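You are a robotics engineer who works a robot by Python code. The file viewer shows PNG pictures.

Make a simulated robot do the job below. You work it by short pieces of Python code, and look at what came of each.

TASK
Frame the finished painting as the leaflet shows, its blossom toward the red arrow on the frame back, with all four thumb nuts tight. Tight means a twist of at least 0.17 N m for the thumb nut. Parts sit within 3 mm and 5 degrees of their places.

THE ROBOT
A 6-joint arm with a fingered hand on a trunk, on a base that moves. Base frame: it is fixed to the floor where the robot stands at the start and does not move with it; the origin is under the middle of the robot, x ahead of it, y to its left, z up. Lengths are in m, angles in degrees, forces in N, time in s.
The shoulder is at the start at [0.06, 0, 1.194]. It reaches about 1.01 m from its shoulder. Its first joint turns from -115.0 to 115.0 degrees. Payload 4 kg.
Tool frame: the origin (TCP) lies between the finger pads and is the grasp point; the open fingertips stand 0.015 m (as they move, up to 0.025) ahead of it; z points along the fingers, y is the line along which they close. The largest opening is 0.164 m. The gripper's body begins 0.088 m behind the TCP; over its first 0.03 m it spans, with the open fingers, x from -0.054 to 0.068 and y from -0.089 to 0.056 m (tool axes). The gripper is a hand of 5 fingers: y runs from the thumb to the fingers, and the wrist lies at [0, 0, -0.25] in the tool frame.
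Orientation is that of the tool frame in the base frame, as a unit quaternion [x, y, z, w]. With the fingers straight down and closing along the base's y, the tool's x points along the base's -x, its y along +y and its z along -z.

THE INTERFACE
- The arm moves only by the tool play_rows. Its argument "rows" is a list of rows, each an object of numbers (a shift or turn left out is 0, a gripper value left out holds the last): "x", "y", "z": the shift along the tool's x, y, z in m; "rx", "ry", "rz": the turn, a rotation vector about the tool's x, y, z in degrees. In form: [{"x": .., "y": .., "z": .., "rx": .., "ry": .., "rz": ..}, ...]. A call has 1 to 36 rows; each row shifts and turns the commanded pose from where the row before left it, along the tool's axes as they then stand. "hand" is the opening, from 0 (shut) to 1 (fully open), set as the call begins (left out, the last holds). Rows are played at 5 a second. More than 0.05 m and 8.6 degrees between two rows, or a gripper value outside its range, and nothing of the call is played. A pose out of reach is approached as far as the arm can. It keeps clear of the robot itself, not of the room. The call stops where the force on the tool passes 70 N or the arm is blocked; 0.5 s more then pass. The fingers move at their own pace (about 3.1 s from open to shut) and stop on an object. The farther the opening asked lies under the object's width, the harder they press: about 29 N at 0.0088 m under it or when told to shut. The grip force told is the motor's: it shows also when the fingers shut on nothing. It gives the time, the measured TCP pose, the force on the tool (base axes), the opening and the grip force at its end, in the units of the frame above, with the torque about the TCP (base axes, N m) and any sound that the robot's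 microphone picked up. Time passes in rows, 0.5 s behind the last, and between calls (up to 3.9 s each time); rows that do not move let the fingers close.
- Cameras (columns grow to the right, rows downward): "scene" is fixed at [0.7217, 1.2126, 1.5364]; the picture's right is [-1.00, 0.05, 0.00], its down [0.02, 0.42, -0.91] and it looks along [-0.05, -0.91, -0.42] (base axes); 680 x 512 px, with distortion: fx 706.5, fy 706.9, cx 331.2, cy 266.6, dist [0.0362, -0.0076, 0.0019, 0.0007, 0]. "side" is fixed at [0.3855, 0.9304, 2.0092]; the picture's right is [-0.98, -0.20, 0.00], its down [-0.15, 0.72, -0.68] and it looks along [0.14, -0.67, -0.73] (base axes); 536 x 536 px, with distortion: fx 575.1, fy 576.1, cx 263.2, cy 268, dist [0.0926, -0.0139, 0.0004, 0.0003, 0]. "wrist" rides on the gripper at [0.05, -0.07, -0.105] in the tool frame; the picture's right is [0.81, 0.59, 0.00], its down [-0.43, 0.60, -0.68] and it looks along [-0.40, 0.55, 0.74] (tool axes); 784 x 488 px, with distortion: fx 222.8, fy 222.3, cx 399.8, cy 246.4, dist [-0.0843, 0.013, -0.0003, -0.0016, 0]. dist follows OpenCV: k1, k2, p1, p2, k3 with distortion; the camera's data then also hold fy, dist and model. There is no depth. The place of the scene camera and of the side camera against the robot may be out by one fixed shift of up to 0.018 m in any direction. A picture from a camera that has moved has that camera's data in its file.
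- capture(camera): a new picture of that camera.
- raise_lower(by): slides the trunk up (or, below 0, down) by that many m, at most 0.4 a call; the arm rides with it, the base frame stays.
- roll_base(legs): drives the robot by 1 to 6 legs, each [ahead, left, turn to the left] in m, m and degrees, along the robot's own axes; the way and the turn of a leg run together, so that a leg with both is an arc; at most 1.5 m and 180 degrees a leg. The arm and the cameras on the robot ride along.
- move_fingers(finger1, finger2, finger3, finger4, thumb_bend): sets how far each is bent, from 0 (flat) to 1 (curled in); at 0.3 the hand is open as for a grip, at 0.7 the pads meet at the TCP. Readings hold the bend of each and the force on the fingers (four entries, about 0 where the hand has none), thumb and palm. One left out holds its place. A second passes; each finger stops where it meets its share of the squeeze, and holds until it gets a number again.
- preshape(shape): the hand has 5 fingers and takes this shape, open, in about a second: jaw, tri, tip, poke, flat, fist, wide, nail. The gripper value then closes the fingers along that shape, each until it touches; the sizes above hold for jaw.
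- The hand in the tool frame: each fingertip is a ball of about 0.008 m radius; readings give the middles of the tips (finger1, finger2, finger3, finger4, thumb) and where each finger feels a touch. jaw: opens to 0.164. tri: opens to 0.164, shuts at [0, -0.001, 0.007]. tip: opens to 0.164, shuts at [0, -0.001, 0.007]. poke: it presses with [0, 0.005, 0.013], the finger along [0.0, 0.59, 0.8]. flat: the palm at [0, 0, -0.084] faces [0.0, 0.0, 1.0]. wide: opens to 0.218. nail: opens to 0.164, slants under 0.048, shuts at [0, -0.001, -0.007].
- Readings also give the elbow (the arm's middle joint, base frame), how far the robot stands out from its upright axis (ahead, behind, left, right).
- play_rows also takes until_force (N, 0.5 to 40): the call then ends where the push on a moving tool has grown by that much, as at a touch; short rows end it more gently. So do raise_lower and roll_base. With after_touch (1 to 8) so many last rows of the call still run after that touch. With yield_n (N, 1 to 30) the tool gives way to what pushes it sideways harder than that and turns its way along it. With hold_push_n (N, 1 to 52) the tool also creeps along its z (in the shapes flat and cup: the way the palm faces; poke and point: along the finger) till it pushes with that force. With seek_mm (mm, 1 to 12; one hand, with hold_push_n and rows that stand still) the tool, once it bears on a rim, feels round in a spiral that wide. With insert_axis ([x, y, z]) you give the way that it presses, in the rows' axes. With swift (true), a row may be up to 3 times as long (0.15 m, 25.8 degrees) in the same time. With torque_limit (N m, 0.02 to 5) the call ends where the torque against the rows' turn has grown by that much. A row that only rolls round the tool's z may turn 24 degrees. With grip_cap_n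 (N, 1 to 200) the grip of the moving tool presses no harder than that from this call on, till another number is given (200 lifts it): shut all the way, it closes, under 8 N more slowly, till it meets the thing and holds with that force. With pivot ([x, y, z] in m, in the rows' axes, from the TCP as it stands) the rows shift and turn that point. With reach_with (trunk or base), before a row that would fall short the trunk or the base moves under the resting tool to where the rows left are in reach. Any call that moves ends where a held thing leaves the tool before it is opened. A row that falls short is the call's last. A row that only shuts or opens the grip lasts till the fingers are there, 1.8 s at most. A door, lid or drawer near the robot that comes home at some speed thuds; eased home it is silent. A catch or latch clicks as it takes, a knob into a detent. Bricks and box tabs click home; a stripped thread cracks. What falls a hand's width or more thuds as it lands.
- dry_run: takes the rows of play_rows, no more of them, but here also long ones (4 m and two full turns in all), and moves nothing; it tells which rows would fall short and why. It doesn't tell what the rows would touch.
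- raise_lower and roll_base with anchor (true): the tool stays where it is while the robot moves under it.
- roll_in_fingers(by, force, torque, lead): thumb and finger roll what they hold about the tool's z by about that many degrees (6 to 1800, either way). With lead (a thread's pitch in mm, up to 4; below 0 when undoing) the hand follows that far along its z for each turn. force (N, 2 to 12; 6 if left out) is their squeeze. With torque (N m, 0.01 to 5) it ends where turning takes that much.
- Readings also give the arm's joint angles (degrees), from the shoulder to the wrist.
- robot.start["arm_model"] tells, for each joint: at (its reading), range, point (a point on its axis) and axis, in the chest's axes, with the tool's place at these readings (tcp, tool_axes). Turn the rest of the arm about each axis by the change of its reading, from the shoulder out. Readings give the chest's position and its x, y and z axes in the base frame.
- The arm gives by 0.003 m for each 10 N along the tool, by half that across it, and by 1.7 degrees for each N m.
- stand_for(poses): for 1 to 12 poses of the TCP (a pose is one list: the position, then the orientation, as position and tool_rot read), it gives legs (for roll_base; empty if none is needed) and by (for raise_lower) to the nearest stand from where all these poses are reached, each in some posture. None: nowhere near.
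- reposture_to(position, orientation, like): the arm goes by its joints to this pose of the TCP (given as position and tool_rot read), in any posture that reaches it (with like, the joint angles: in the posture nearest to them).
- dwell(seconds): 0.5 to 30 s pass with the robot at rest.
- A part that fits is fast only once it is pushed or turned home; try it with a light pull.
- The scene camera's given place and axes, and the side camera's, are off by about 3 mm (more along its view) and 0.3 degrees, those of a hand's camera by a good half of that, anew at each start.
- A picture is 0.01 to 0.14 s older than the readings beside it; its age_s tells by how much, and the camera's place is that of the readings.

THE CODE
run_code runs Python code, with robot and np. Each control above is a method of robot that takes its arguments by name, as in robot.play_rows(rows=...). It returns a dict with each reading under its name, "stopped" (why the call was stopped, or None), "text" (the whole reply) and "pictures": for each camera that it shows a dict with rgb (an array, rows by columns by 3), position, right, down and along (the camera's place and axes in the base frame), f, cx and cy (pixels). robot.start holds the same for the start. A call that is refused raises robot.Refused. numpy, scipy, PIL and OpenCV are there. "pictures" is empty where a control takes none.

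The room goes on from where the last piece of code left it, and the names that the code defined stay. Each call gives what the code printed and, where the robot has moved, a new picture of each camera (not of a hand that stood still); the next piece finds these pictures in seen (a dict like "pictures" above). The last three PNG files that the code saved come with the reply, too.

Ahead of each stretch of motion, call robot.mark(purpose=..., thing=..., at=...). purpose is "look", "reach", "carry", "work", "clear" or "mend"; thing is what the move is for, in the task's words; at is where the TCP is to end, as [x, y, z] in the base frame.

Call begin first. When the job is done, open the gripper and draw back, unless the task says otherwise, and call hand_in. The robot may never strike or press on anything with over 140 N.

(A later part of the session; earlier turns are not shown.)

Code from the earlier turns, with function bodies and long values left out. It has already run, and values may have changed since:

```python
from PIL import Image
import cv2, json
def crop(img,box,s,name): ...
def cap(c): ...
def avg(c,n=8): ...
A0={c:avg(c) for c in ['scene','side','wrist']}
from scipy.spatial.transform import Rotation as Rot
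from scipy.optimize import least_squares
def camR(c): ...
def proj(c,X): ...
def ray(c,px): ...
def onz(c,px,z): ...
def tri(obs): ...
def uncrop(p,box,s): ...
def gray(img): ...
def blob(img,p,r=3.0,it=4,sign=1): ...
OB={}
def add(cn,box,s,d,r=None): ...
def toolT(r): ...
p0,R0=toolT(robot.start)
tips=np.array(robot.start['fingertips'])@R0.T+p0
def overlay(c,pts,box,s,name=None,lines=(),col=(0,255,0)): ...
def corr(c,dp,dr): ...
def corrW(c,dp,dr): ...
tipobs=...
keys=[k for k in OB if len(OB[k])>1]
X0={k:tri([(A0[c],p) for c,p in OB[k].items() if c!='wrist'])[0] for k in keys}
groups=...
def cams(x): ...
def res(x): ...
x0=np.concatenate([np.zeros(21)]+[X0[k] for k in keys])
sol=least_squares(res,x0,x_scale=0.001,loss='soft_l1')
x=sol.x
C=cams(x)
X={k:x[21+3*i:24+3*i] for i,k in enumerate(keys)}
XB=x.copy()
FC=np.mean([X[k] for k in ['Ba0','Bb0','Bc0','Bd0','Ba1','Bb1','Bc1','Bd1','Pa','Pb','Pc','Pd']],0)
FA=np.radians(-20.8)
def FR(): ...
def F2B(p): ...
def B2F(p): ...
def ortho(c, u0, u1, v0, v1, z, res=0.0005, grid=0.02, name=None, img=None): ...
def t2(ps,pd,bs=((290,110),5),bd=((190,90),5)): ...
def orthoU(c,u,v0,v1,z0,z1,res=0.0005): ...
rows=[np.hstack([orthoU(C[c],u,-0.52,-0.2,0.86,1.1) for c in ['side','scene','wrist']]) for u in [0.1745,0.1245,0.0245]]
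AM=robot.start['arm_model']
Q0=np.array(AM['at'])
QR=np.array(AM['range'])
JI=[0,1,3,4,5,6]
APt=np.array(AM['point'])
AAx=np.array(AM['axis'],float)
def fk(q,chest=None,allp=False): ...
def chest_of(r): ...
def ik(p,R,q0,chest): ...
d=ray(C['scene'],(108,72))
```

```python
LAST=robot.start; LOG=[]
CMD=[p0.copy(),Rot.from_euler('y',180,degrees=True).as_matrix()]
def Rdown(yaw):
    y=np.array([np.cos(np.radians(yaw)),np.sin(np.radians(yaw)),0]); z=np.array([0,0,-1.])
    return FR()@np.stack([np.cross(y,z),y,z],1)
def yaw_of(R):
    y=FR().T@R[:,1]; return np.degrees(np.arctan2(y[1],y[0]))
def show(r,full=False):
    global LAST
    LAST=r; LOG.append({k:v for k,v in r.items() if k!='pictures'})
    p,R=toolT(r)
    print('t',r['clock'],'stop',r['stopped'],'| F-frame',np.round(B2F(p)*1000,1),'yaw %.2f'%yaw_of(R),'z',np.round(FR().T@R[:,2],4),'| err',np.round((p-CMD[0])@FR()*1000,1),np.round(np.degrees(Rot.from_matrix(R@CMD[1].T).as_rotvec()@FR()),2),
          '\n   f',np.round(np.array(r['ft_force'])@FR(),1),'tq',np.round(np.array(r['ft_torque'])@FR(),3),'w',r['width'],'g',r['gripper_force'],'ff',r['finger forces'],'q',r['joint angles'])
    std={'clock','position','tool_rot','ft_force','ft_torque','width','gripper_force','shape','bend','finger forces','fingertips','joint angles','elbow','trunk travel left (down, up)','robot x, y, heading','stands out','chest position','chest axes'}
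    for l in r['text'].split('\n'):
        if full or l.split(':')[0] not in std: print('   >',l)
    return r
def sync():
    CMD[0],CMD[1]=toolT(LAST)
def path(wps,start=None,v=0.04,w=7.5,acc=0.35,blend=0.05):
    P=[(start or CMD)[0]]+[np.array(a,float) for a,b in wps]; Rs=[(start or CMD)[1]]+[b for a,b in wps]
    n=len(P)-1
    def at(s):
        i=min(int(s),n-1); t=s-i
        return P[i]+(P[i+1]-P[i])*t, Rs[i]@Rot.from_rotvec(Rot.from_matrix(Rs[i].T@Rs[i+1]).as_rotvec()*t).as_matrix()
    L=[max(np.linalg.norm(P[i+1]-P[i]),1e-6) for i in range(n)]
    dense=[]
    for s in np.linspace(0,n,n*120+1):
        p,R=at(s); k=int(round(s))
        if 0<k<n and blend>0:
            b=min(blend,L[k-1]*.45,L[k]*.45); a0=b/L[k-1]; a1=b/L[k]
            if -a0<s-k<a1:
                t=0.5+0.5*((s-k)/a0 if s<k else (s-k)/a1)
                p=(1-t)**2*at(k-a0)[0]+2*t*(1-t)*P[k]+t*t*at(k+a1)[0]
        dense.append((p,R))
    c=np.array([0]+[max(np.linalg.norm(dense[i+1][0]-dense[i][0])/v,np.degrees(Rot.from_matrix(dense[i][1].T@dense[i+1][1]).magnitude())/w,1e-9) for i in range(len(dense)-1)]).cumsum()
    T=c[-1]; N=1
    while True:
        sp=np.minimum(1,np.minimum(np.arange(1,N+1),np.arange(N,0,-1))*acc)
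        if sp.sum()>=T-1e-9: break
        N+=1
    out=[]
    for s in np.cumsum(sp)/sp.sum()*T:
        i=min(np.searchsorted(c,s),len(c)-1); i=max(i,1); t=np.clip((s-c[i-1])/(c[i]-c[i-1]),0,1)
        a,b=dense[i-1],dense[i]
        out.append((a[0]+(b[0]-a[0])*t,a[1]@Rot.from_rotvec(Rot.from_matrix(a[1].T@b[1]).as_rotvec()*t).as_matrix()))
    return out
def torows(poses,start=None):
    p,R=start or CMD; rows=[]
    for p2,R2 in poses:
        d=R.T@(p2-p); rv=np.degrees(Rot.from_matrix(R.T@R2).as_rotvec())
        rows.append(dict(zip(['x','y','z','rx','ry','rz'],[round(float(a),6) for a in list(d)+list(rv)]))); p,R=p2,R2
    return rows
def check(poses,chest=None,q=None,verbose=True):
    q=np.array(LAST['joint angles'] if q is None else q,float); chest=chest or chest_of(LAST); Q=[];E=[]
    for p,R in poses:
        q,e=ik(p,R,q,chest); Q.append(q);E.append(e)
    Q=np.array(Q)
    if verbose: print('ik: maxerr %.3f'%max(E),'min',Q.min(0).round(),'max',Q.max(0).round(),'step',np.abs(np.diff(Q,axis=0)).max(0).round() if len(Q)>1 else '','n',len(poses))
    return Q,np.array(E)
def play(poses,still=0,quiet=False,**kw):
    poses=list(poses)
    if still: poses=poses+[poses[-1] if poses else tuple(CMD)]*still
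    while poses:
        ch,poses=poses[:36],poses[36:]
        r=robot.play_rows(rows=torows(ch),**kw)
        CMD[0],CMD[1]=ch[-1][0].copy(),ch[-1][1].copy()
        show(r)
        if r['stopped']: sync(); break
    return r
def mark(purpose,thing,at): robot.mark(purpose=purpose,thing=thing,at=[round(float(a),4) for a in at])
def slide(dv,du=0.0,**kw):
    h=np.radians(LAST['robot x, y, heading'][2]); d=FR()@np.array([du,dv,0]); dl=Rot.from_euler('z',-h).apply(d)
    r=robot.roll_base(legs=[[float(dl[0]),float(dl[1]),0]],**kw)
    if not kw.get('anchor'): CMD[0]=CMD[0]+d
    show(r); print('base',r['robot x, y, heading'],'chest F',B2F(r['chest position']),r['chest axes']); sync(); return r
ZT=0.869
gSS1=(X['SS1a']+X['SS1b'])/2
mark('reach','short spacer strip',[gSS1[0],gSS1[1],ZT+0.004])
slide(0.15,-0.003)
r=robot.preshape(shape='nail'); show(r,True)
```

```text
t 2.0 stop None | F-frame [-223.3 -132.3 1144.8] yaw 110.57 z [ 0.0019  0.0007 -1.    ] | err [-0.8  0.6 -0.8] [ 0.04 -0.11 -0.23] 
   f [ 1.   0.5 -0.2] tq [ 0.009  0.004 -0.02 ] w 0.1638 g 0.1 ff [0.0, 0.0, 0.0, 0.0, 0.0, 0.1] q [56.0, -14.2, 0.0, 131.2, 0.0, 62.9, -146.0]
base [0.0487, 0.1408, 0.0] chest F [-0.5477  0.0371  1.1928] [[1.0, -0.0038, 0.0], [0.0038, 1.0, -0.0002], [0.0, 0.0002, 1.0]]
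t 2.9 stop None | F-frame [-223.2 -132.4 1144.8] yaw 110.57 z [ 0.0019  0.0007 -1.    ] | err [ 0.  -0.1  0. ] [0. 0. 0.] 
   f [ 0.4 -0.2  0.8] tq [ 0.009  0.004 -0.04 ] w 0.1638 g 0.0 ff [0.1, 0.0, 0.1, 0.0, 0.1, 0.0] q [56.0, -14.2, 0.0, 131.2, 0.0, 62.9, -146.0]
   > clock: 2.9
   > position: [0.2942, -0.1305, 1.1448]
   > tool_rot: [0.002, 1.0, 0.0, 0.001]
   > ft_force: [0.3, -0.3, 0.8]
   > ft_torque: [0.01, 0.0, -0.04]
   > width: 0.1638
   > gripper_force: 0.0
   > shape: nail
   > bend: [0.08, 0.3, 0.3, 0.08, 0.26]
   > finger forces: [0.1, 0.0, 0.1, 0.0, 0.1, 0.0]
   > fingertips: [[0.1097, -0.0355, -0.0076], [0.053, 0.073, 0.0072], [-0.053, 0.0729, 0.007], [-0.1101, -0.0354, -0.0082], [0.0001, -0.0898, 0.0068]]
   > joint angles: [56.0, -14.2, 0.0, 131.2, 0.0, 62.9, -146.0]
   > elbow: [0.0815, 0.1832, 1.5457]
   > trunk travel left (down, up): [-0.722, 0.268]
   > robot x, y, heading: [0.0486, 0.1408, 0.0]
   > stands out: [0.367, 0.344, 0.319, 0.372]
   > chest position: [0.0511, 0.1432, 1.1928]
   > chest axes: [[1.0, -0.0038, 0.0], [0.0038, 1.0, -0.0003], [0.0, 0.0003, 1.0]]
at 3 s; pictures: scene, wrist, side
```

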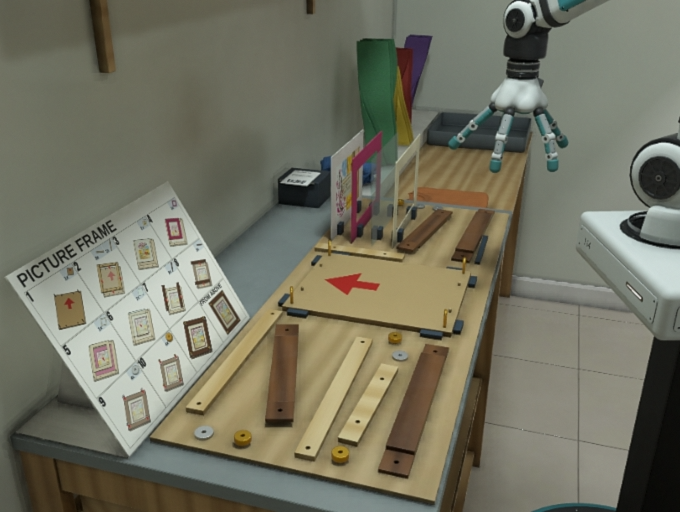

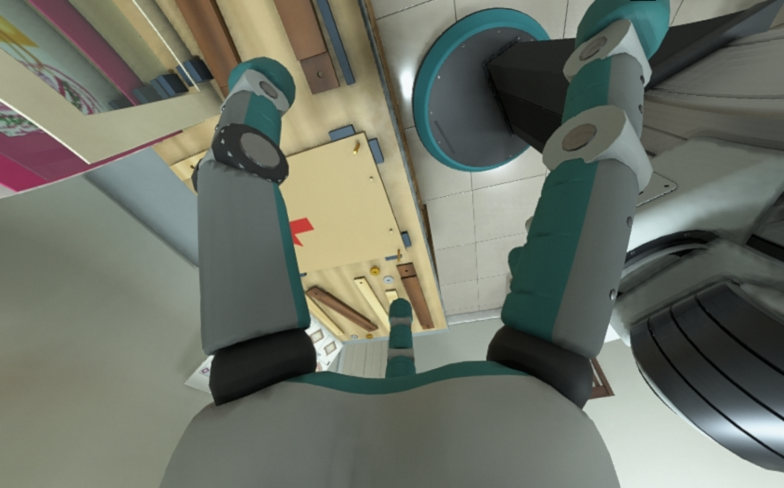

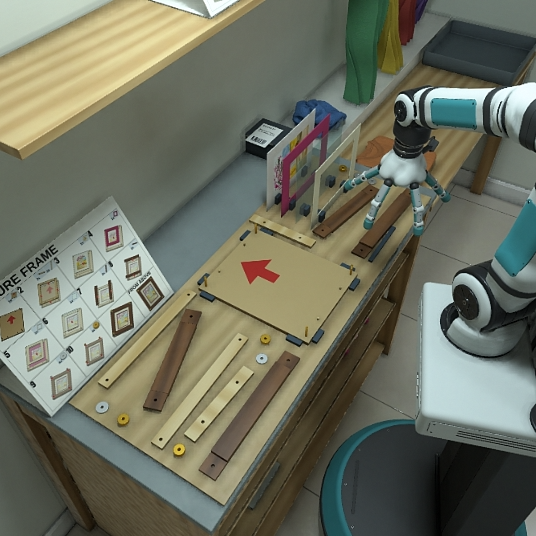

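```python
def camInTool(c,p,R): return R.T@(c['position']-p), R.T@camR(c).T
W1_=avg('wrist',6)
a=camInTool(A0['wrist'],*toolT(robot.start)); b=camInTool(W1_,*toolT(LAST)); print(a[0],b[0],np.degrees(Rot.from_matrix(a[1].T@b[1]).as_rotvec()))
fa=fk(robot.start['joint angles'],chest_of(robot.start)); fb=fk(LAST['joint angles'],chest_of(LAST))
a=camInTool(A0['wrist'],*fa); b=camInTool(W1_,*fb); print(a[0],b[0],np.degrees(Rot.from_matrix(a[1].T@b[1]).as_rotvec()))
print(fb[0],LAST['position'],yaw_of(fb[1]))
Wc=corrW(W1_,XB[15:18],XB[18:21])
overlay(Wc,list(X.values()),(200,0,480,380),3.5,'a.png');
```

```text
[ 0.0493 -0.07   -0.1063] [ 0.0501 -0.069  -0.106 ] [0.1857 0.0171 0.0271]
[ 0.0497 -0.0689 -0.1062] [ 0.0504 -0.0684 -0.1048] [-0.0087  0.06    0.0821]
[ 0.2943 -0.1313  1.1458] [0.2942, -0.1305, 1.1448] 110.58650669474478
at 3 s; pictures: a.png
```

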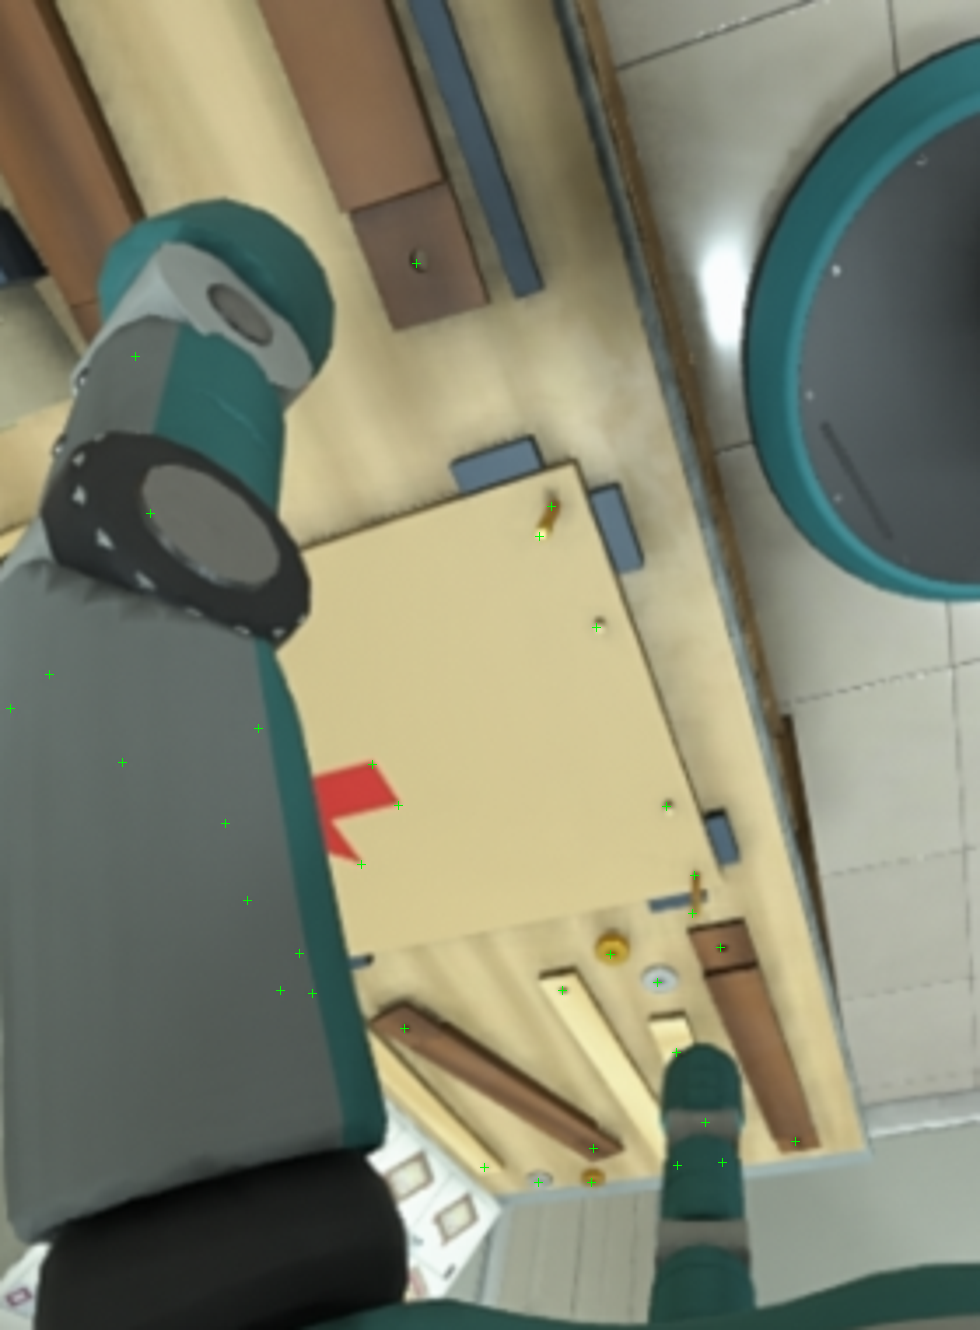

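```python
CMD[0]=(fb[0]+np.array(LAST['position']))/2; CMD[1]=Rdown(110.585)
def strip(n):
    a,b=B2F(X[n+'a']),B2F(X[n+'b']); d=b-a
    return (a+b)/2,np.degrees(np.arctan2(d[1],d[0]))
c,ang=strip('SS1'); print(c,ang)
tgt=F2B([c[0],c[1],ZT+0.035]); Rg=Rdown(ang-90)
poses=path([(F2B([-0.10,0.15,1.06]),Rdown(45)),(F2B([c[0],c[1],ZT+0.09]),Rg),(tgt,Rg)],blend=0.12)
Q,E=check(poses); print(robot.dry_run(rows=torows(poses))['text'])
if E.max()<0.05:
    play(poses,hand=0.04/0.164); print(LAST['fingertips'],LAST['bend'])
    crop(cap('scene')['rgb'],(290,230,490,450),5,'a.png'); crop(cap('side')['rgb'],(140,280,320,460),6,'b.png')
```

```text
[-0.0771  0.3748  0.8761] 86.49931750531852
ik: maxerr 0.000 min [ -17.  -14.    0.  105.   -0.   38. -141.] max [ 54.  37.   0. 135.   0.  62.  41.] step [ 6.  5.  0.  4.  0.  3. 13.] n 19
every row is in reach
fingertips at the last pose, as now bent (base frame): [[0.623, 0.406, 0.913], [0.699, 0.309, 0.898], [0.655, 0.213, 0.898], [0.533, 0.206, 0.913], [0.529, 0.328, 0.898]]
t 7.8 stop None | F-frame [-78.4 372.5 905.1] yaw -3.54 z [ 0.0004 -0.0028 -1.    ] | err [-1.2 -2.3  1.1] [-0.16 -0.02 -0.04] 
   f [-0.1  0.6  0.4] tq [ 0.042 -0.027 -0.03 ] w 0.0401 g 0.1 ff [0.0, 0.0, 0.0, 0.1, 0.0, 0.1] q [-16.8, 36.6, 0.0, 106.1, -0.2, 37.3, 41.1]
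   > joints allow a turn about the tool's z of: [130.0, -210.0]
[[0.1101, -0.0356, -0.0078], [0.0159, 0.0227, -0.008], [-0.017, 0.0231, -0.008], [-0.109, -0.0359, -0.008], [0.0, -0.0283, -0.0069]] [0.05, 0.65, 0.65, 0.05, 0.54]
at 8 s; pictures: scene, wrist, side, a.png, b.png
```

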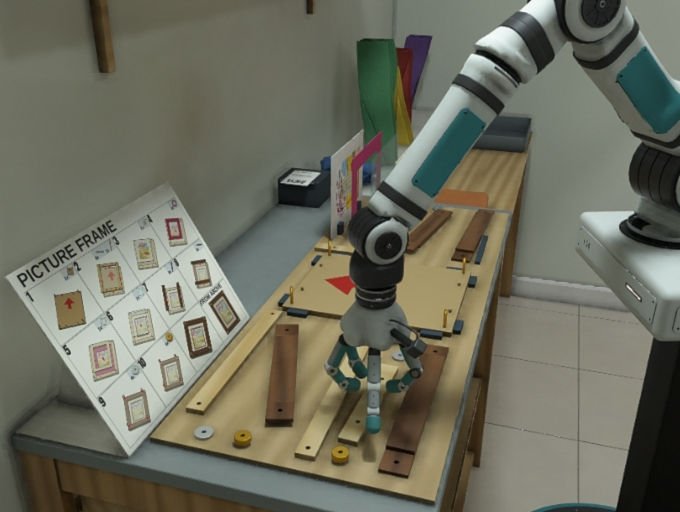

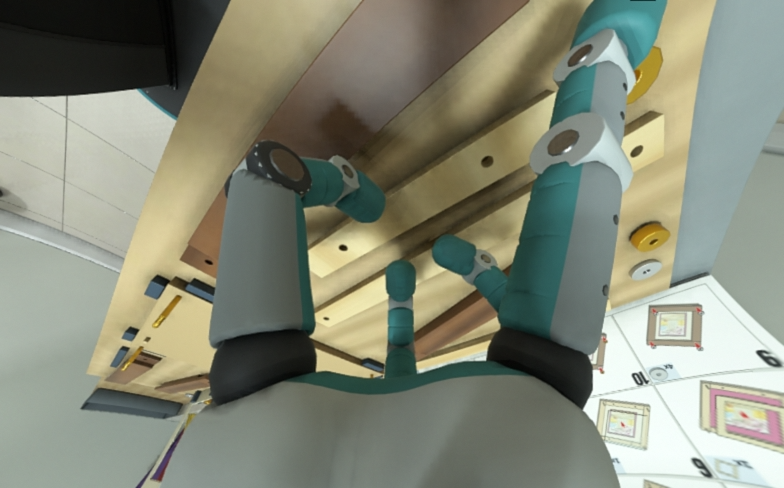

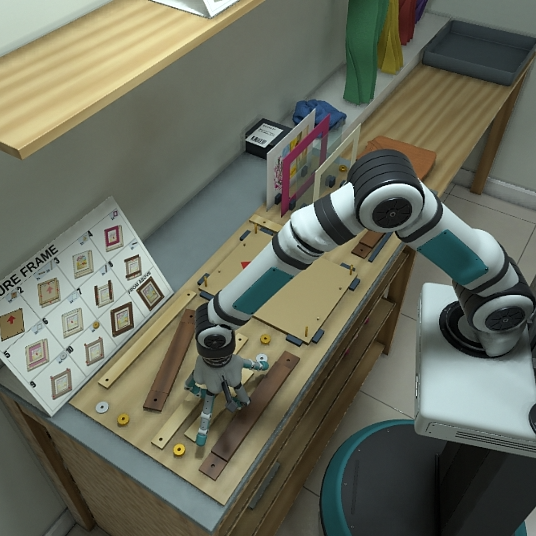

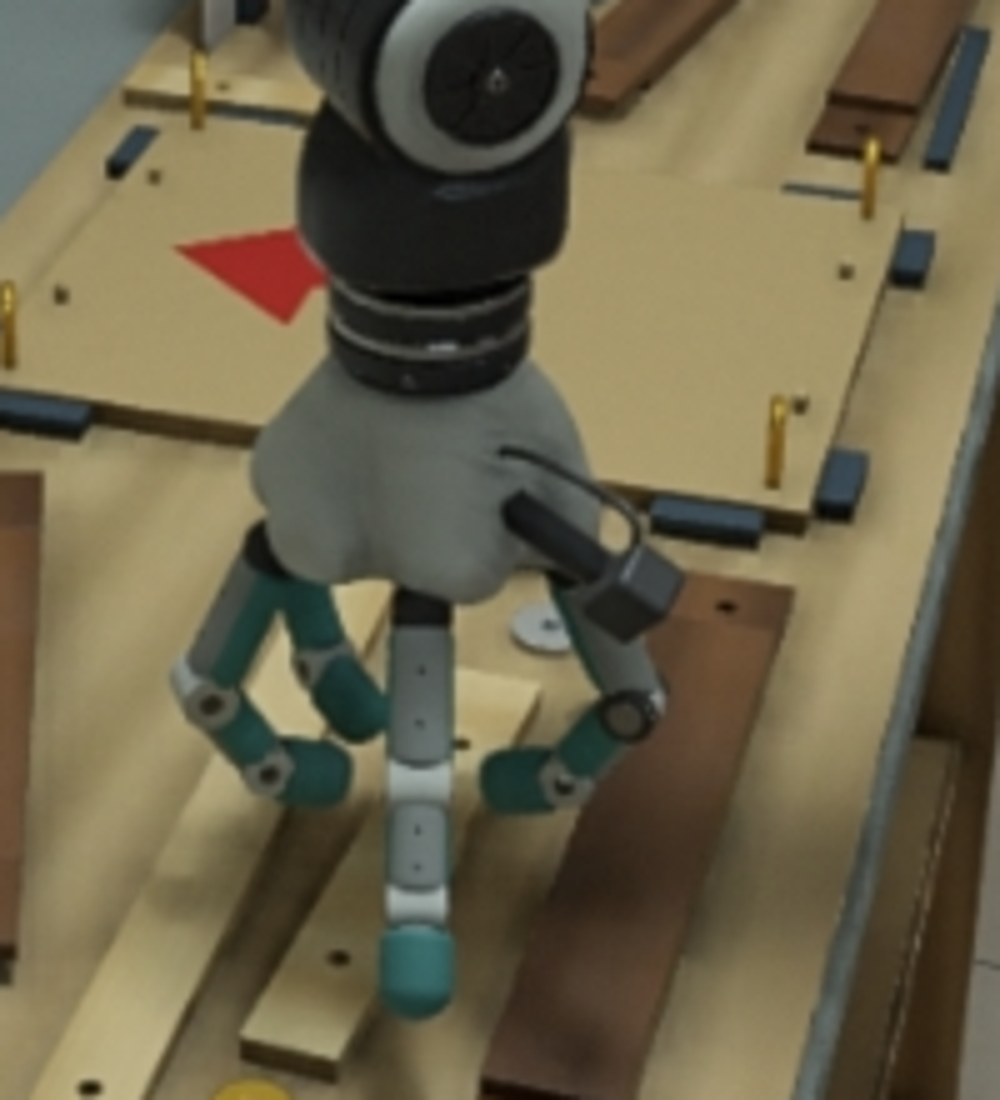

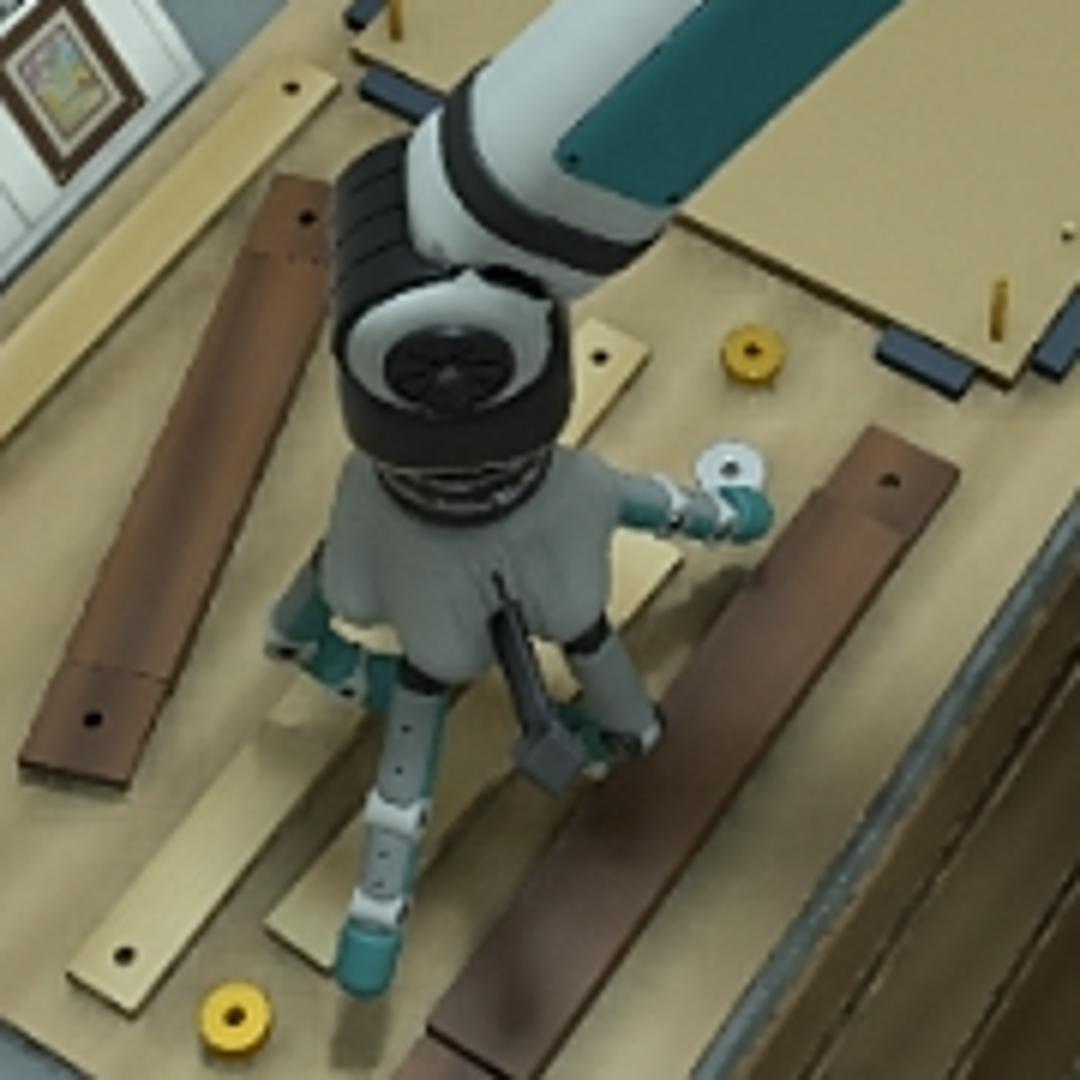

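```python
def best():
    a=fk(LAST['joint angles'],chest_of(LAST)); b=toolT(LAST)
    return a,b
W2_=avg('wrist',8); Wc=corrW(W2_,XB[15:18],XB[18:21])
a,b=best(); print(B2F(a[0]),B2F(b[0]),yaw_of(a[1]),camInTool(W2_,*a)[0],camInTool(W2_,*b)[0])
pT,RT=b
def intool(c,px,axis,val,pose):
    o=pose[1].T@(c['position']-pose[0]); d=pose[1].T@ray(c,px); return o+d*(val-o[axis])/d[axis]
for n,px,xv in [('distal joint',(345,172),0.009),('mid joint',(287,163),0.011),('tip',(368,205),0.0)]:
    print(n,intool(Wc,px,0,xv,b))
for n,px,xv in [('distal joint',(562,785),0.009),('mid joint',(628,715),0.011),('tip',(510,782),0.0)]:
    print(n,intool(C['scene'],uncrop(px,(290,230),5),0,xv,b))
pts=list(X.values())
im=overlay(Wc,pts,(100,0,720,380),2.5,'a.png')
```

```text
[-0.0791  0.3733  0.9042] [-0.0784  0.3725  0.9051] -3.5521623661786266 [ 0.0505 -0.0695 -0.106 ] [ 0.0513 -0.0703 -0.1051]
distal joint [ 0.009  -0.0509 -0.0121]
mid joint [ 0.011  -0.0688 -0.0408]
tip [ 0.     -0.0277 -0.    ]
distal joint [ 0.009  -0.0507 -0.0112]
mid joint [ 0.011  -0.0701 -0.0422]
tip [ 0.     -0.0321 -0.0017]
at 8 s; pictures: a.png
```

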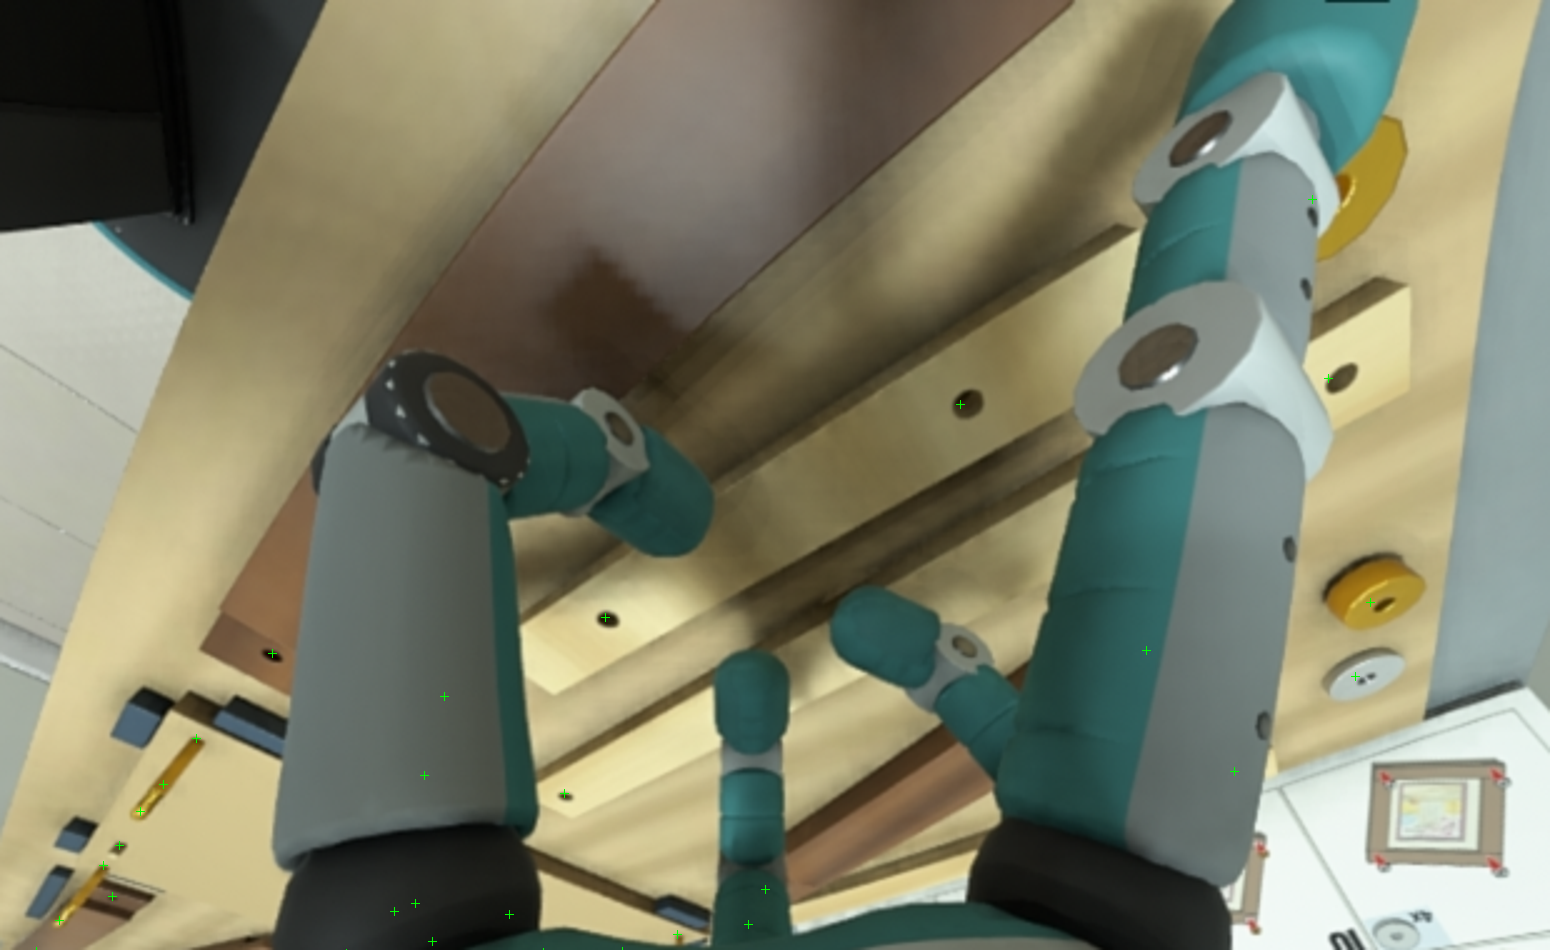

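```python
def edgefit_hole(img,p,r):
    # centre of a dark hole from its outline
    g=cv2.GaussianBlur(gray(img).astype(np.float32),(0,0),0.5); p=np.array(p,float)
    for it in range(3):
        pts=[]
        for a in np.linspace(0,2*np.pi,32,endpoint=False):
            t=np.arange(0.2*r,1.9*r,0.1); xs=(p[0]+t*np.cos(a)).astype(np.float32); ys=(p[1]+t*np.sin(a)).astype(np.float32)
            v=cv2.remap(g,xs[None],ys[None],cv2.INTER_CUBIC)[0]; d=np.gradient(cv2.GaussianBlur(v[None],(0,0),3)[0])
            k=np.argmax(d); pts.append((xs[k],ys[k]))
        e=cv2.fitEllipse(np.array(pts,np.float32)); p=np.array(e[0])
    return p,e[1]
VIEWS=[]   # wrist views: (cam, obs)
VIEWS.append((A0['wrist'],{k:o['wrist'] for k,o in OB.items() if 'wrist' in o and k!='LR1a'}))
VIEWS.append((W1_,{k:uncrop(p,(200,0),3.5) for k,p in dict(LR2a=(418,260),Bb0=(552,508),Bb1=(541,533),Pb=(600,624),Pd=(668,805),A3=(374,762),A4=(400,804),A2=(362,863),N3=(612,948),W2=(659,980),LS2a=(563,988),SR1a=(405,1025)).items()}))
o={k:uncrop(p,(100,0),2.5) for k,p in dict(SS1b=(968,403),SS1a=(608,619),LS2b=(1341,377),LS2a=(566,796),LR1a=(272,655),N1=(1384,604),W1=(1366,679),Bd0=(197,741),Bd1=(140,814),Pd=(118,848),Bb0=(103,870),Bb1=(60,922)).items()}
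for k,r_ in dict(SS1b=6,SS1a=4,LS2b=6).items(): q,ax=edgefit_hole(W2_['rgb'],o[k],r_); print(k,o[k],q,ax); o[k]=q
VIEWS.append((W2_,o))
dists=[('LS1a','LS1b',.3),('LS2a','LS2b',.3),('LR1a','LR1b',.3),('SS1a','SS1b',.12),('SS2a','SS2b',.12),('SR1a','SR1b',.24),('SR2a','SR2b',.24),('Pa','Pb',.3),('Pc','Pd',.3),('Pa','Pc',.12),('Pb','Pd',.12),('Ba0','Bb0',.3),('Bc0','Bd0',.3),('Ba0','Bc0',.24),('Bb0','Bd0',.24),('Ba1','Bb1',.3),('Bc1','Bd1',.3),('Ba1','Bc1',.24),('Bb1','Bd1',.24)]
def runBA(usedist=True):
    nv=len(VIEWS); o0=21+6*nv
    def res(x):
        C=cams(x); r=[x[0:3]/.008,x[3:6]/.002,x[6:9]/np.radians(.2),x[9:12]/.002,x[12:15]/np.radians(.2),x[15:18]/.0012,x[18:21]/np.radians(.12)]
        X={k:x[o0+3*i:o0+3+3*i] for i,k in enumerate(keys)}
        for cn in ['scene','side']:
            P=np.array([X[k] for k in keys]); ob=np.array([OB[k][cn] for k in keys]); sg=np.array([0.6 if k=='LR2b' else 0.12 if k[0] in 'LSWN' else 0.3 for k in keys])
            r.append(((proj(C[cn],P)-ob)/sg[:,None]).ravel())
        for j,(cm,ob) in enumerate(VIEWS):
            e=x[21+6*j:27+6*j]; r+= [e[:3]/.0006,e[3:]/np.radians(.1)]
            cc=corrW(cm,x[15:18]+e[:3],x[18:21]+e[3:]); ks=list(ob)
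            sg=np.array([0.3 if k[0] in 'LSWN' else 0.6 for k in ks])
            r.append(((proj(cc,np.array([X[k] for k in ks]))-np.array([ob[k] for k in ks]))/sg[:,None]).ravel())
        for c,i,p in tipobs: r.append((proj(C[c],tips[i])-p)/1.0)
        for g in groups:
            z=np.array([X[k][2] for k in g]); r.append((z-z.mean())/0.0001)
        if usedist: r.append(np.array([(np.linalg.norm(X[a]-X[b])-d)/0.0002 for a,b,d in dists]))
        return np.concatenate(r)
    x0=np.concatenate([XB[:21],np.zeros(6*nv)]+[X[k] for k in keys])
    sol=least_squares(res,x0,x_scale=0.001,loss='soft_l1'); x=sol.x
    print(sol.cost,'\n',x[:o0].reshape(-1,3)*1000)
    Xn={k:x[o0+3*i:o0+3+3*i] for i,k in enumerate(keys)}
    for j,(cm,ob) in enumerate(VIEWS):
        e=x[21+6*j:27+6*j]; cc=corrW(cm,x[15:18]+e[:3],x[18:21]+e[3:]); print(j,{k:tuple(np.round(proj(cc,Xn[k])-p,1).tolist()) for k,p in ob.items()})
    return x,Xn
xn,Xn=runBA()
for k in keys: print(k,np.round(B2F(Xn[k])*1000,1))
```

```text
SS1b [486.9 160.9] [486.8268 161.3096] (10.429655075073242, 13.31008529663086)
SS1a [342.9 247.3] [342.7057 247.4184] (5.84541654586792, 8.659032821655273)
LS2b [636.1 150.5] [636.2399 150.9306] (7.951102256774902, 15.42248821258545)
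107.00254484647752 
 [[ -1.3308 -10.3133  -2.4132]
 [  0.5679  -2.4138  -1.2983]
 [  2.7152   1.5951   1.2703]
 [ -0.6619   1.3964   1.0716]
 [ -3.4681  -1.6364  -3.0032]
 [  0.1156  -1.1942   3.2758]
 [ -0.1536   0.4106  -0.239 ]
 [  0.154    0.0135   0.2099]
 [ -0.1559   1.7017  -0.2219]
 [ -0.0466   0.1727  -0.2855]
 [ -2.2857  -0.0833  -0.3457]
 [ -0.0745  -0.5157   0.4151]
 [  2.5271  -0.9813   0.4048]]
0 {'LS1a': (-0.0, -0.1), 'SR1a': (0.1, -0.0), 'LS2a': (0.1, -0.1), 'SS2b': (-0.0, 0.1), 'SR2a': (-0.0, -0.0), 'SR2b': (-0.0, 0.1), 'LR2a': (0.3, -0.5), 'Bb0': (-0.0, 0.3), 'Bb1': (-0.4, -0.2), 'Pb': (0.0, 0.4), 'Pd': (0.1, 0.3), 'At': (-0.1, 0.2), 'A1': (-0.5, -0.3), 'A2': (-0.1, -0.0), 'A3': (-0.2, 0.2), 'A4': (0.2, 0.4)}
1 {'LR2a': (-0.0, -0.0), 'Bb0': (0.4, -0.7), 'Bb1': (-0.1, -0.1), 'Pb': (-0.6, 0.1), 'Pd': (0.0, 0.1), 'A3': (-0.1, 0.0), 'A4': (0.0, -0.2), 'A2': (0.2, -0.2), 'N3': (-0.2, 1.3), 'W2': (-0.0, -0.0), 'LS2a': (0.1, 0.0), 'SR1a': (0.1, 0.2)}
2 {'SS1b': (0.0, -0.1), 'SS1a': (0.1, 0.1), 'LS2b': (0.1, -0.0), 'LS2a': (-0.1, 0.0), 'LR1a': (-0.1, 0.1), 'N1': (-0.2, -0.0), 'W1': (-0.1, -0.0), 'Bd0': (-0.3, 0.1), 'Bd1': (-0.1, -0.1), 'Pd': (17.8, -24.3), 'Bb0': (0.2, -0.9), 'Bb1': (-0.2, 0.3)}
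LS1a [172.5 167.  876.9]
LS1b [172.5 466.9 876.9]
SR1a [121.2 222.2 880.8]
SR1b [ 44.8 449.8 880.8]
LS2a [-19.5 213.7 876.9]
LS2b [-22.5 513.6 876.9]
SS1a [-80.6 315.5 876.9]
SS1b [-73.2 435.2 876.9]
LR1a [-147.5  200.3  873.9]
LR1b [-147.1  500.3  873.9]
W1 [136.4 521.5 872.6]
W2 [-91.1 228.6 872.6]
N1 [ 74.2 520.9 880.5]
N2 [-70.  512.  880.5]
N3 [-71.  180.4 880.5]
SS2a [ 155.4 -172.7  876.9]
SS2b [  35.3 -172.4  876.9]
SR2a [  -6.1 -230.   880.8]
SR2b [ -45.6 -466.7  880.8]
LR2a [-133.3 -222.7  873.9]
LR2b [-151.4 -519.3  875.6]
Ba0 [ 149.7 -118.7  880.5]
Ba1 [ 150.3 -119.5  914.7]
Bb0 [-150.3 -119.1  880.5]
Bb1 [-149.7 -118.9  914.7]
Bc0 [149.7 121.3 880.5]
Bc1 [150.3 120.4 914.7]
Bd0 [-150.3  120.9  880.5]
Bd1 [-149.6  121.   914.7]
Pa [149.9 -57.9 882.4]
Pc [149.8  62.1 882.4]
Pb [-150.1  -59.1  882.4]
Pd [-150.2   60.8  882.4]
At [121.5   0.2 879.9]
A1 [ 56.2 -54.  879.9]
A2 [ 55.7  54.6 879.9]
A3 [  5.9 -13.8 879.9]
A4 [  6.5  17.6 879.9]
at 8 s; pictures: none, as the robot has not moved
```

```python
VIEWS[2][1].pop('Pd'); xn,Xn=runBA()
XB=xn.copy(); X=Xn; C=cams(XB)
nom={'Ba0':(.15,-.12),'Ba1':(.15,-.12),'Bb0':(-.15,-.12),'Bb1':(-.15,-.12),'Bc0':(.15,.12),'Bc1':(.15,.12),'Bd0':(-.15,.12),'Bd1':(-.15,.12),'Pa':(.15,-.06),'Pc':(.15,.06),'Pb':(-.15,-.06),'Pd':(-.15,.06)}
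def fitframe():
    global FC,FA
    def f(z):
        c,s=np.cos(z[2]),np.sin(z[2]); return np.concatenate([np.array([z[0]+c*u-s*v,z[1]+s*u+c*v])-X[k][:2] for k,(u,v) in nom.items()])
    z=least_squares(f,[FC[0],FC[1],FA]).x; FC=np.array([z[0],z[1],0]); FA=z[2]; print(FC,np.degrees(FA))
fitframe(); ZT=0.870
c,ang=strip('SS1'); print(c,ang)
CMD[0]=(best()[0][0]+best()[1][0])/2
Rg=Rdown(ang-90); g=F2B([c[0],c[1],0])+Rg[:,1]*0.0024
mark('reach','short spacer strip',[g[0],g[1],ZT+0.016])
play(path([(g+[0,0,ZT+0.047],Rg)]))
show(robot.preshape(shape='tri')); print(LAST['fingertips'])
```

```text
38.16497071811996 
 [[ -1.4473 -10.3737  -2.5081]
 [  0.5658  -2.4548  -1.2415]
 [  2.6976   1.5482   1.3266]
 [ -0.6678   1.414    1.0152]
 [ -3.5454  -1.7156  -2.9654]
 [  0.1415  -1.2264   3.289 ]
 [ -0.161    0.2434  -0.3638]
 [  0.1575   0.0082   0.2127]
 [ -0.1096   1.7128  -0.2456]
 [ -0.0451   0.158   -0.2645]
 [ -2.2363  -0.0707  -0.3669]
 [ -0.0728  -0.4813   0.3839]
 [  2.2276  -1.1914   0.3608]]
0 {'LS1a': (-0.0, -0.1), 'SR1a': (0.1, -0.0), 'LS2a': (0.1, -0.0), 'SS2b': (-0.0, 0.1), 'SR2a': (-0.0, -0.0), 'SR2b': (-0.0, 0.1), 'LR2a': (0.3, -0.5), 'Bb0': (0.0, 0.3), 'Bb1': (-0.4, -0.2), 'Pb': (-0.0, 0.3), 'Pd': (-0.0, 0.2), 'At': (-0.1, 0.2), 'A1': (-0.5, -0.3), 'A2': (-0.1, -0.0), 'A3': (-0.2, 0.2), 'A4': (0.2, 0.4)}
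1 {'LR2a': (-0.0, -0.0), 'Bb0': (0.4, -0.7), 'Bb1': (-0.1, -0.1), 'Pb': (-0.6, 0.0), 'Pd': (-0.1, -0.0), 'A3': (-0.1, 0.0), 'A4': (0.0, -0.2), 'A2': (0.2, -0.2), 'N3': (-0.2, 1.3), 'W2': (-0.0, 0.0), 'LS2a': (0.1, 0.0), 'SR1a': (0.1, 0.2)}
2 {'SS1b': (-0.0, -0.1), 'SS1a': (0.1, 0.0), 'LS2b': (0.1, -0.0), 'LS2a': (-0.0, -0.0), 'LR1a': (-0.0, 0.1), 'N1': (-0.2, -0.0), 'W1': (-0.1, -0.0), 'Bd0': (-0.2, 0.0), 'Bd1': (-0.0, -0.2), 'Bb0': (0.3, -1.0), 'Bb1': (-0.0, 0.2)}
[ 0.5503 -0.0851  0.    ] -20.765422559355244
[-0.0767  0.3743  0.877 ] 86.41802710634666
t 8.4 stop None | F-frame [-74.1 374.8 917.4] yaw -3.57 z [ 0.0004 -0.0028 -1.    ] | err [0.2 0.7 0.4] [-0.16 -0.02  0.01] 
   f [0.5 0.2 0.3] tq [ 0.016 -0.015  0.   ] w 0.0401 g 0.1 ff [0.1, 0.0, 0.0, 0.1, 0.1, 0.0] q [-16.7, 35.6, 0.0, 105.2, -0.2, 39.1, 41.0]
   > joints allow a turn about the tool's z of: [130.0, -210.0]
t 9.3 stop None | F-frame [-74.1 374.9 917. ] yaw -3.57 z [ 0.0004 -0.0028 -1.    ] | err [0.2 0.8 0. ] [-0.16 -0.02  0.01] 
   f [-0.8  0.7 -0.6] tq [-0.002 -0.022 -0.04 ] w 0.1605 g 0.0 ff [0.1, 0.0, 0.0, 0.1, 0.0, 0.1] q [-16.8, 35.7, 0.0, 105.2, -0.2, 39.1, 41.1]
[[0.1101, -0.0356, -0.0078], [0.0522, 0.0715, 0.0067], [-0.0516, 0.0718, 0.0064], [-0.109, -0.0359, -0.008], [0.0001, -0.0875, 0.0068]]
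at 9 s; pictures: scene, wrist, side
```

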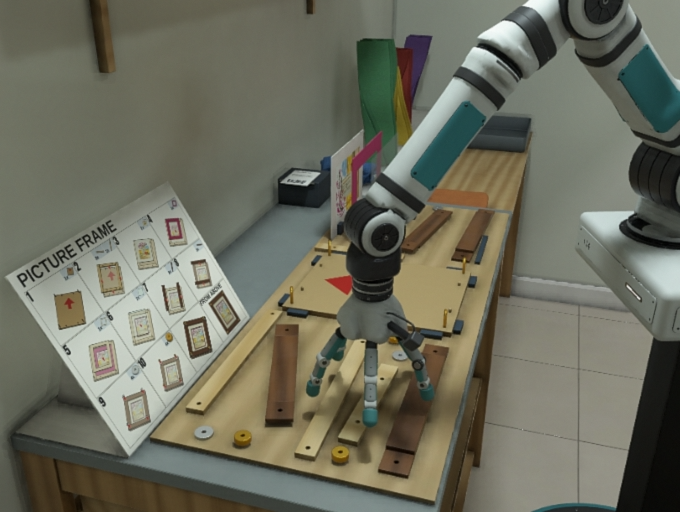

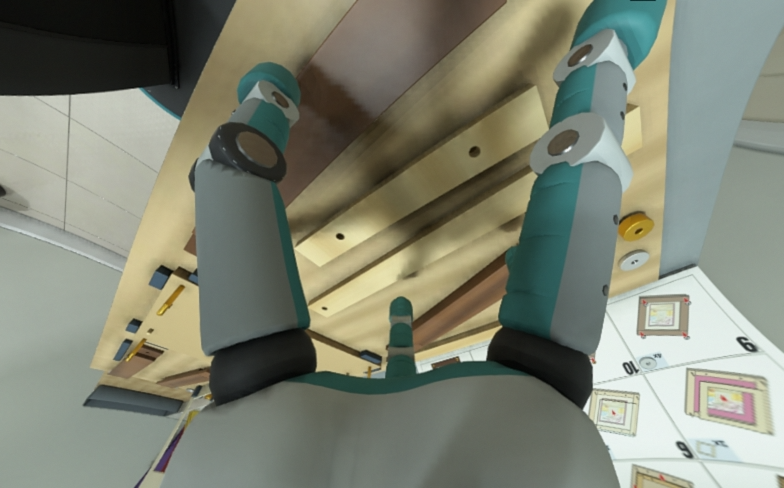

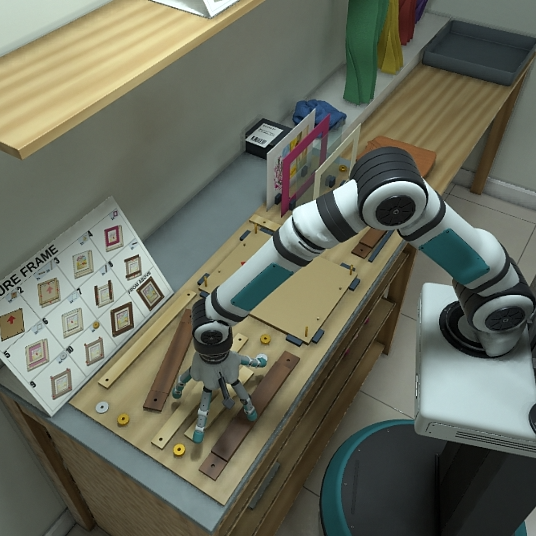

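```python
def estR():
    a,b=best(); return Rot.from_matrix([a[1],b[1]]).mean().as_matrix()
CMD[1]=estR()
ps=[(g+[0,0,ZT+z],Rg) for z in np.linspace(0.047,0.032,11)[1:]]+[(g+[0,0,ZT+z],Rg) for z in (0.031,0.030,0.027,0.024,0.021)]
play(ps,hand=0.044/0.164); print(LAST['fingertips'])
crop(cap('scene')['rgb'],(290,280,490,480),5,'a.png')
```

```text
t 12.8 stop None | F-frame [-72.5 375.  891.8] yaw -3.57 z [-0.0032  0.0024 -1.    ] | err [1.9 0.9 0.8] [0.14 0.18 0.01] 
   f [ 0.3  0.4 -0.9] tq [ 0.026 -0.012  0.03 ] w 0.0451 g 0.0 ff [0.0, 0.0, 0.0, 0.1, 0.0, 0.0] q [-16.5, 38.9, 0.0, 104.4, 0.5, 36.6, 40.2]
   > joints allow a turn about the tool's z of: [130.0, -210.0]
[[0.1098, -0.0357, -0.0082], [0.0171, 0.0235, 0.0057], [-0.0178, 0.0241, 0.0071], [-0.1095, -0.0358, -0.0082], [-0.0001, -0.0304, 0.0065]]
at 13 s; pictures: scene, wrist, side, a.png
```

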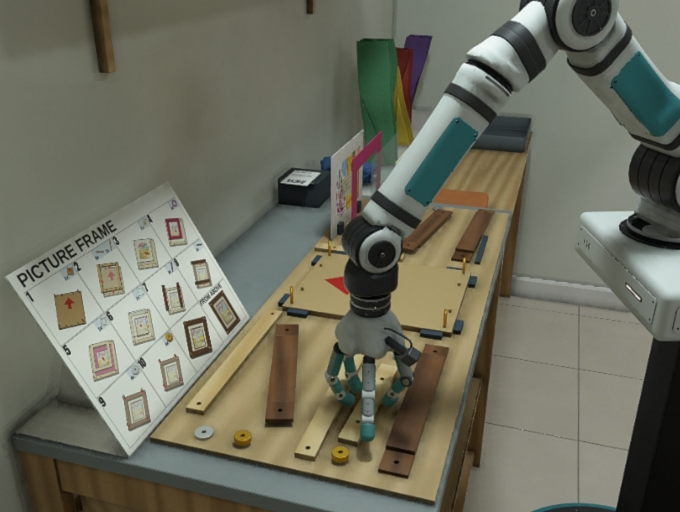

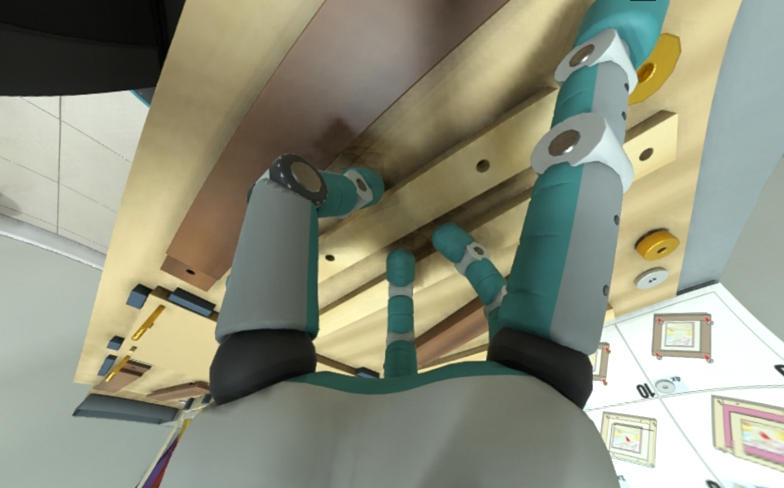

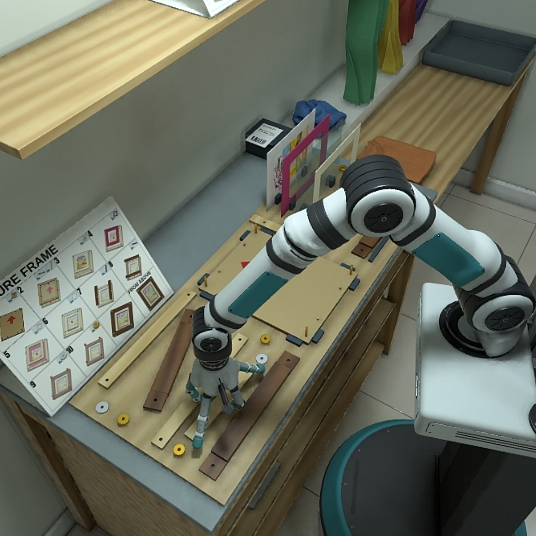

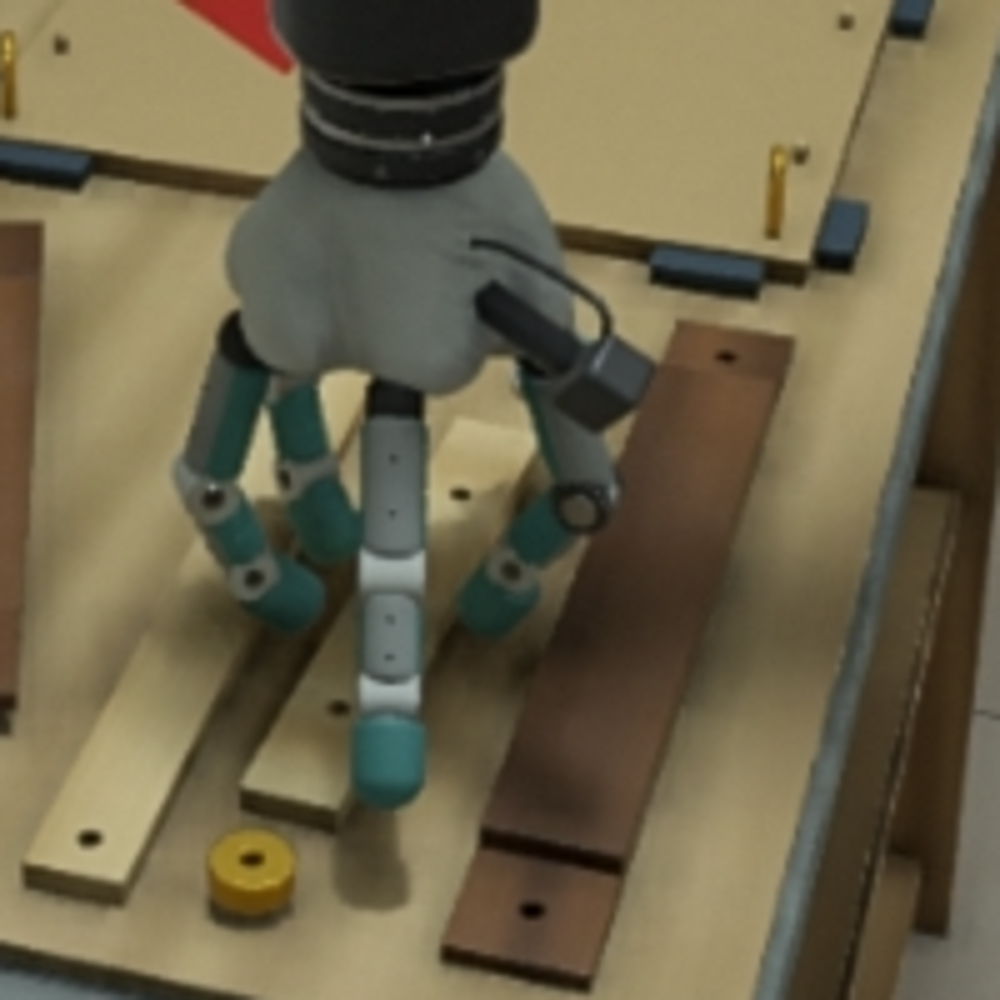

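```python
def line(d,n,R=None):
    p=CMD[0].copy(); R=CMD[1] if R is None else R
    return [(p+np.array(d)*(i+1)/n,R) for i in range(n)]
r=play(line(FR()@np.array([-0.001,0,-0.010]),6),until_force=2.5); print(r['fingertips'], B2F(best()[0][0]))
```

```text
t 14.5 stop stopped in row 6: the force on the tool changed by as much as was asked; the commanded pose now lies on the row's line, as far along as the tool got | F-frame [-72.1 376.7 884.6] yaw -3.57 z [-0.0016  0.0012 -1.    ] | err [3.2 2.5 3.6] [0.07 0.09 0.01] 
   f [ 0.2 -0.9  0.6] tq [-0.022  0.002  0.02 ] w 0.0454 g 0.2 ff [0.0, 0.0, 0.8, 0.0, 0.0, 0.0] q [-16.6, 39.7, 0.0, 104.3, 0.4, 35.9, 40.4]
   > touch: [-, -, [-0.0166, 0.0237, 0.0162], -, -]
   > joints allow a turn about the tool's z of: [130.0, -210.0]
   > stopped in row 6: the force on the tool changed by as much as was asked; the commanded pose now lies on the row's line, as far along as the tool got
[[0.1129, -0.0362, -0.011], [0.0171, 0.0235, 0.0057], [-0.0178, 0.0241, 0.0071], [-0.1126, -0.0372, -0.0109], [-0.0001, -0.0304, 0.0065]] [-0.0729  0.3766  0.8845]
at 14 s; pictures: scene, wrist, side
```

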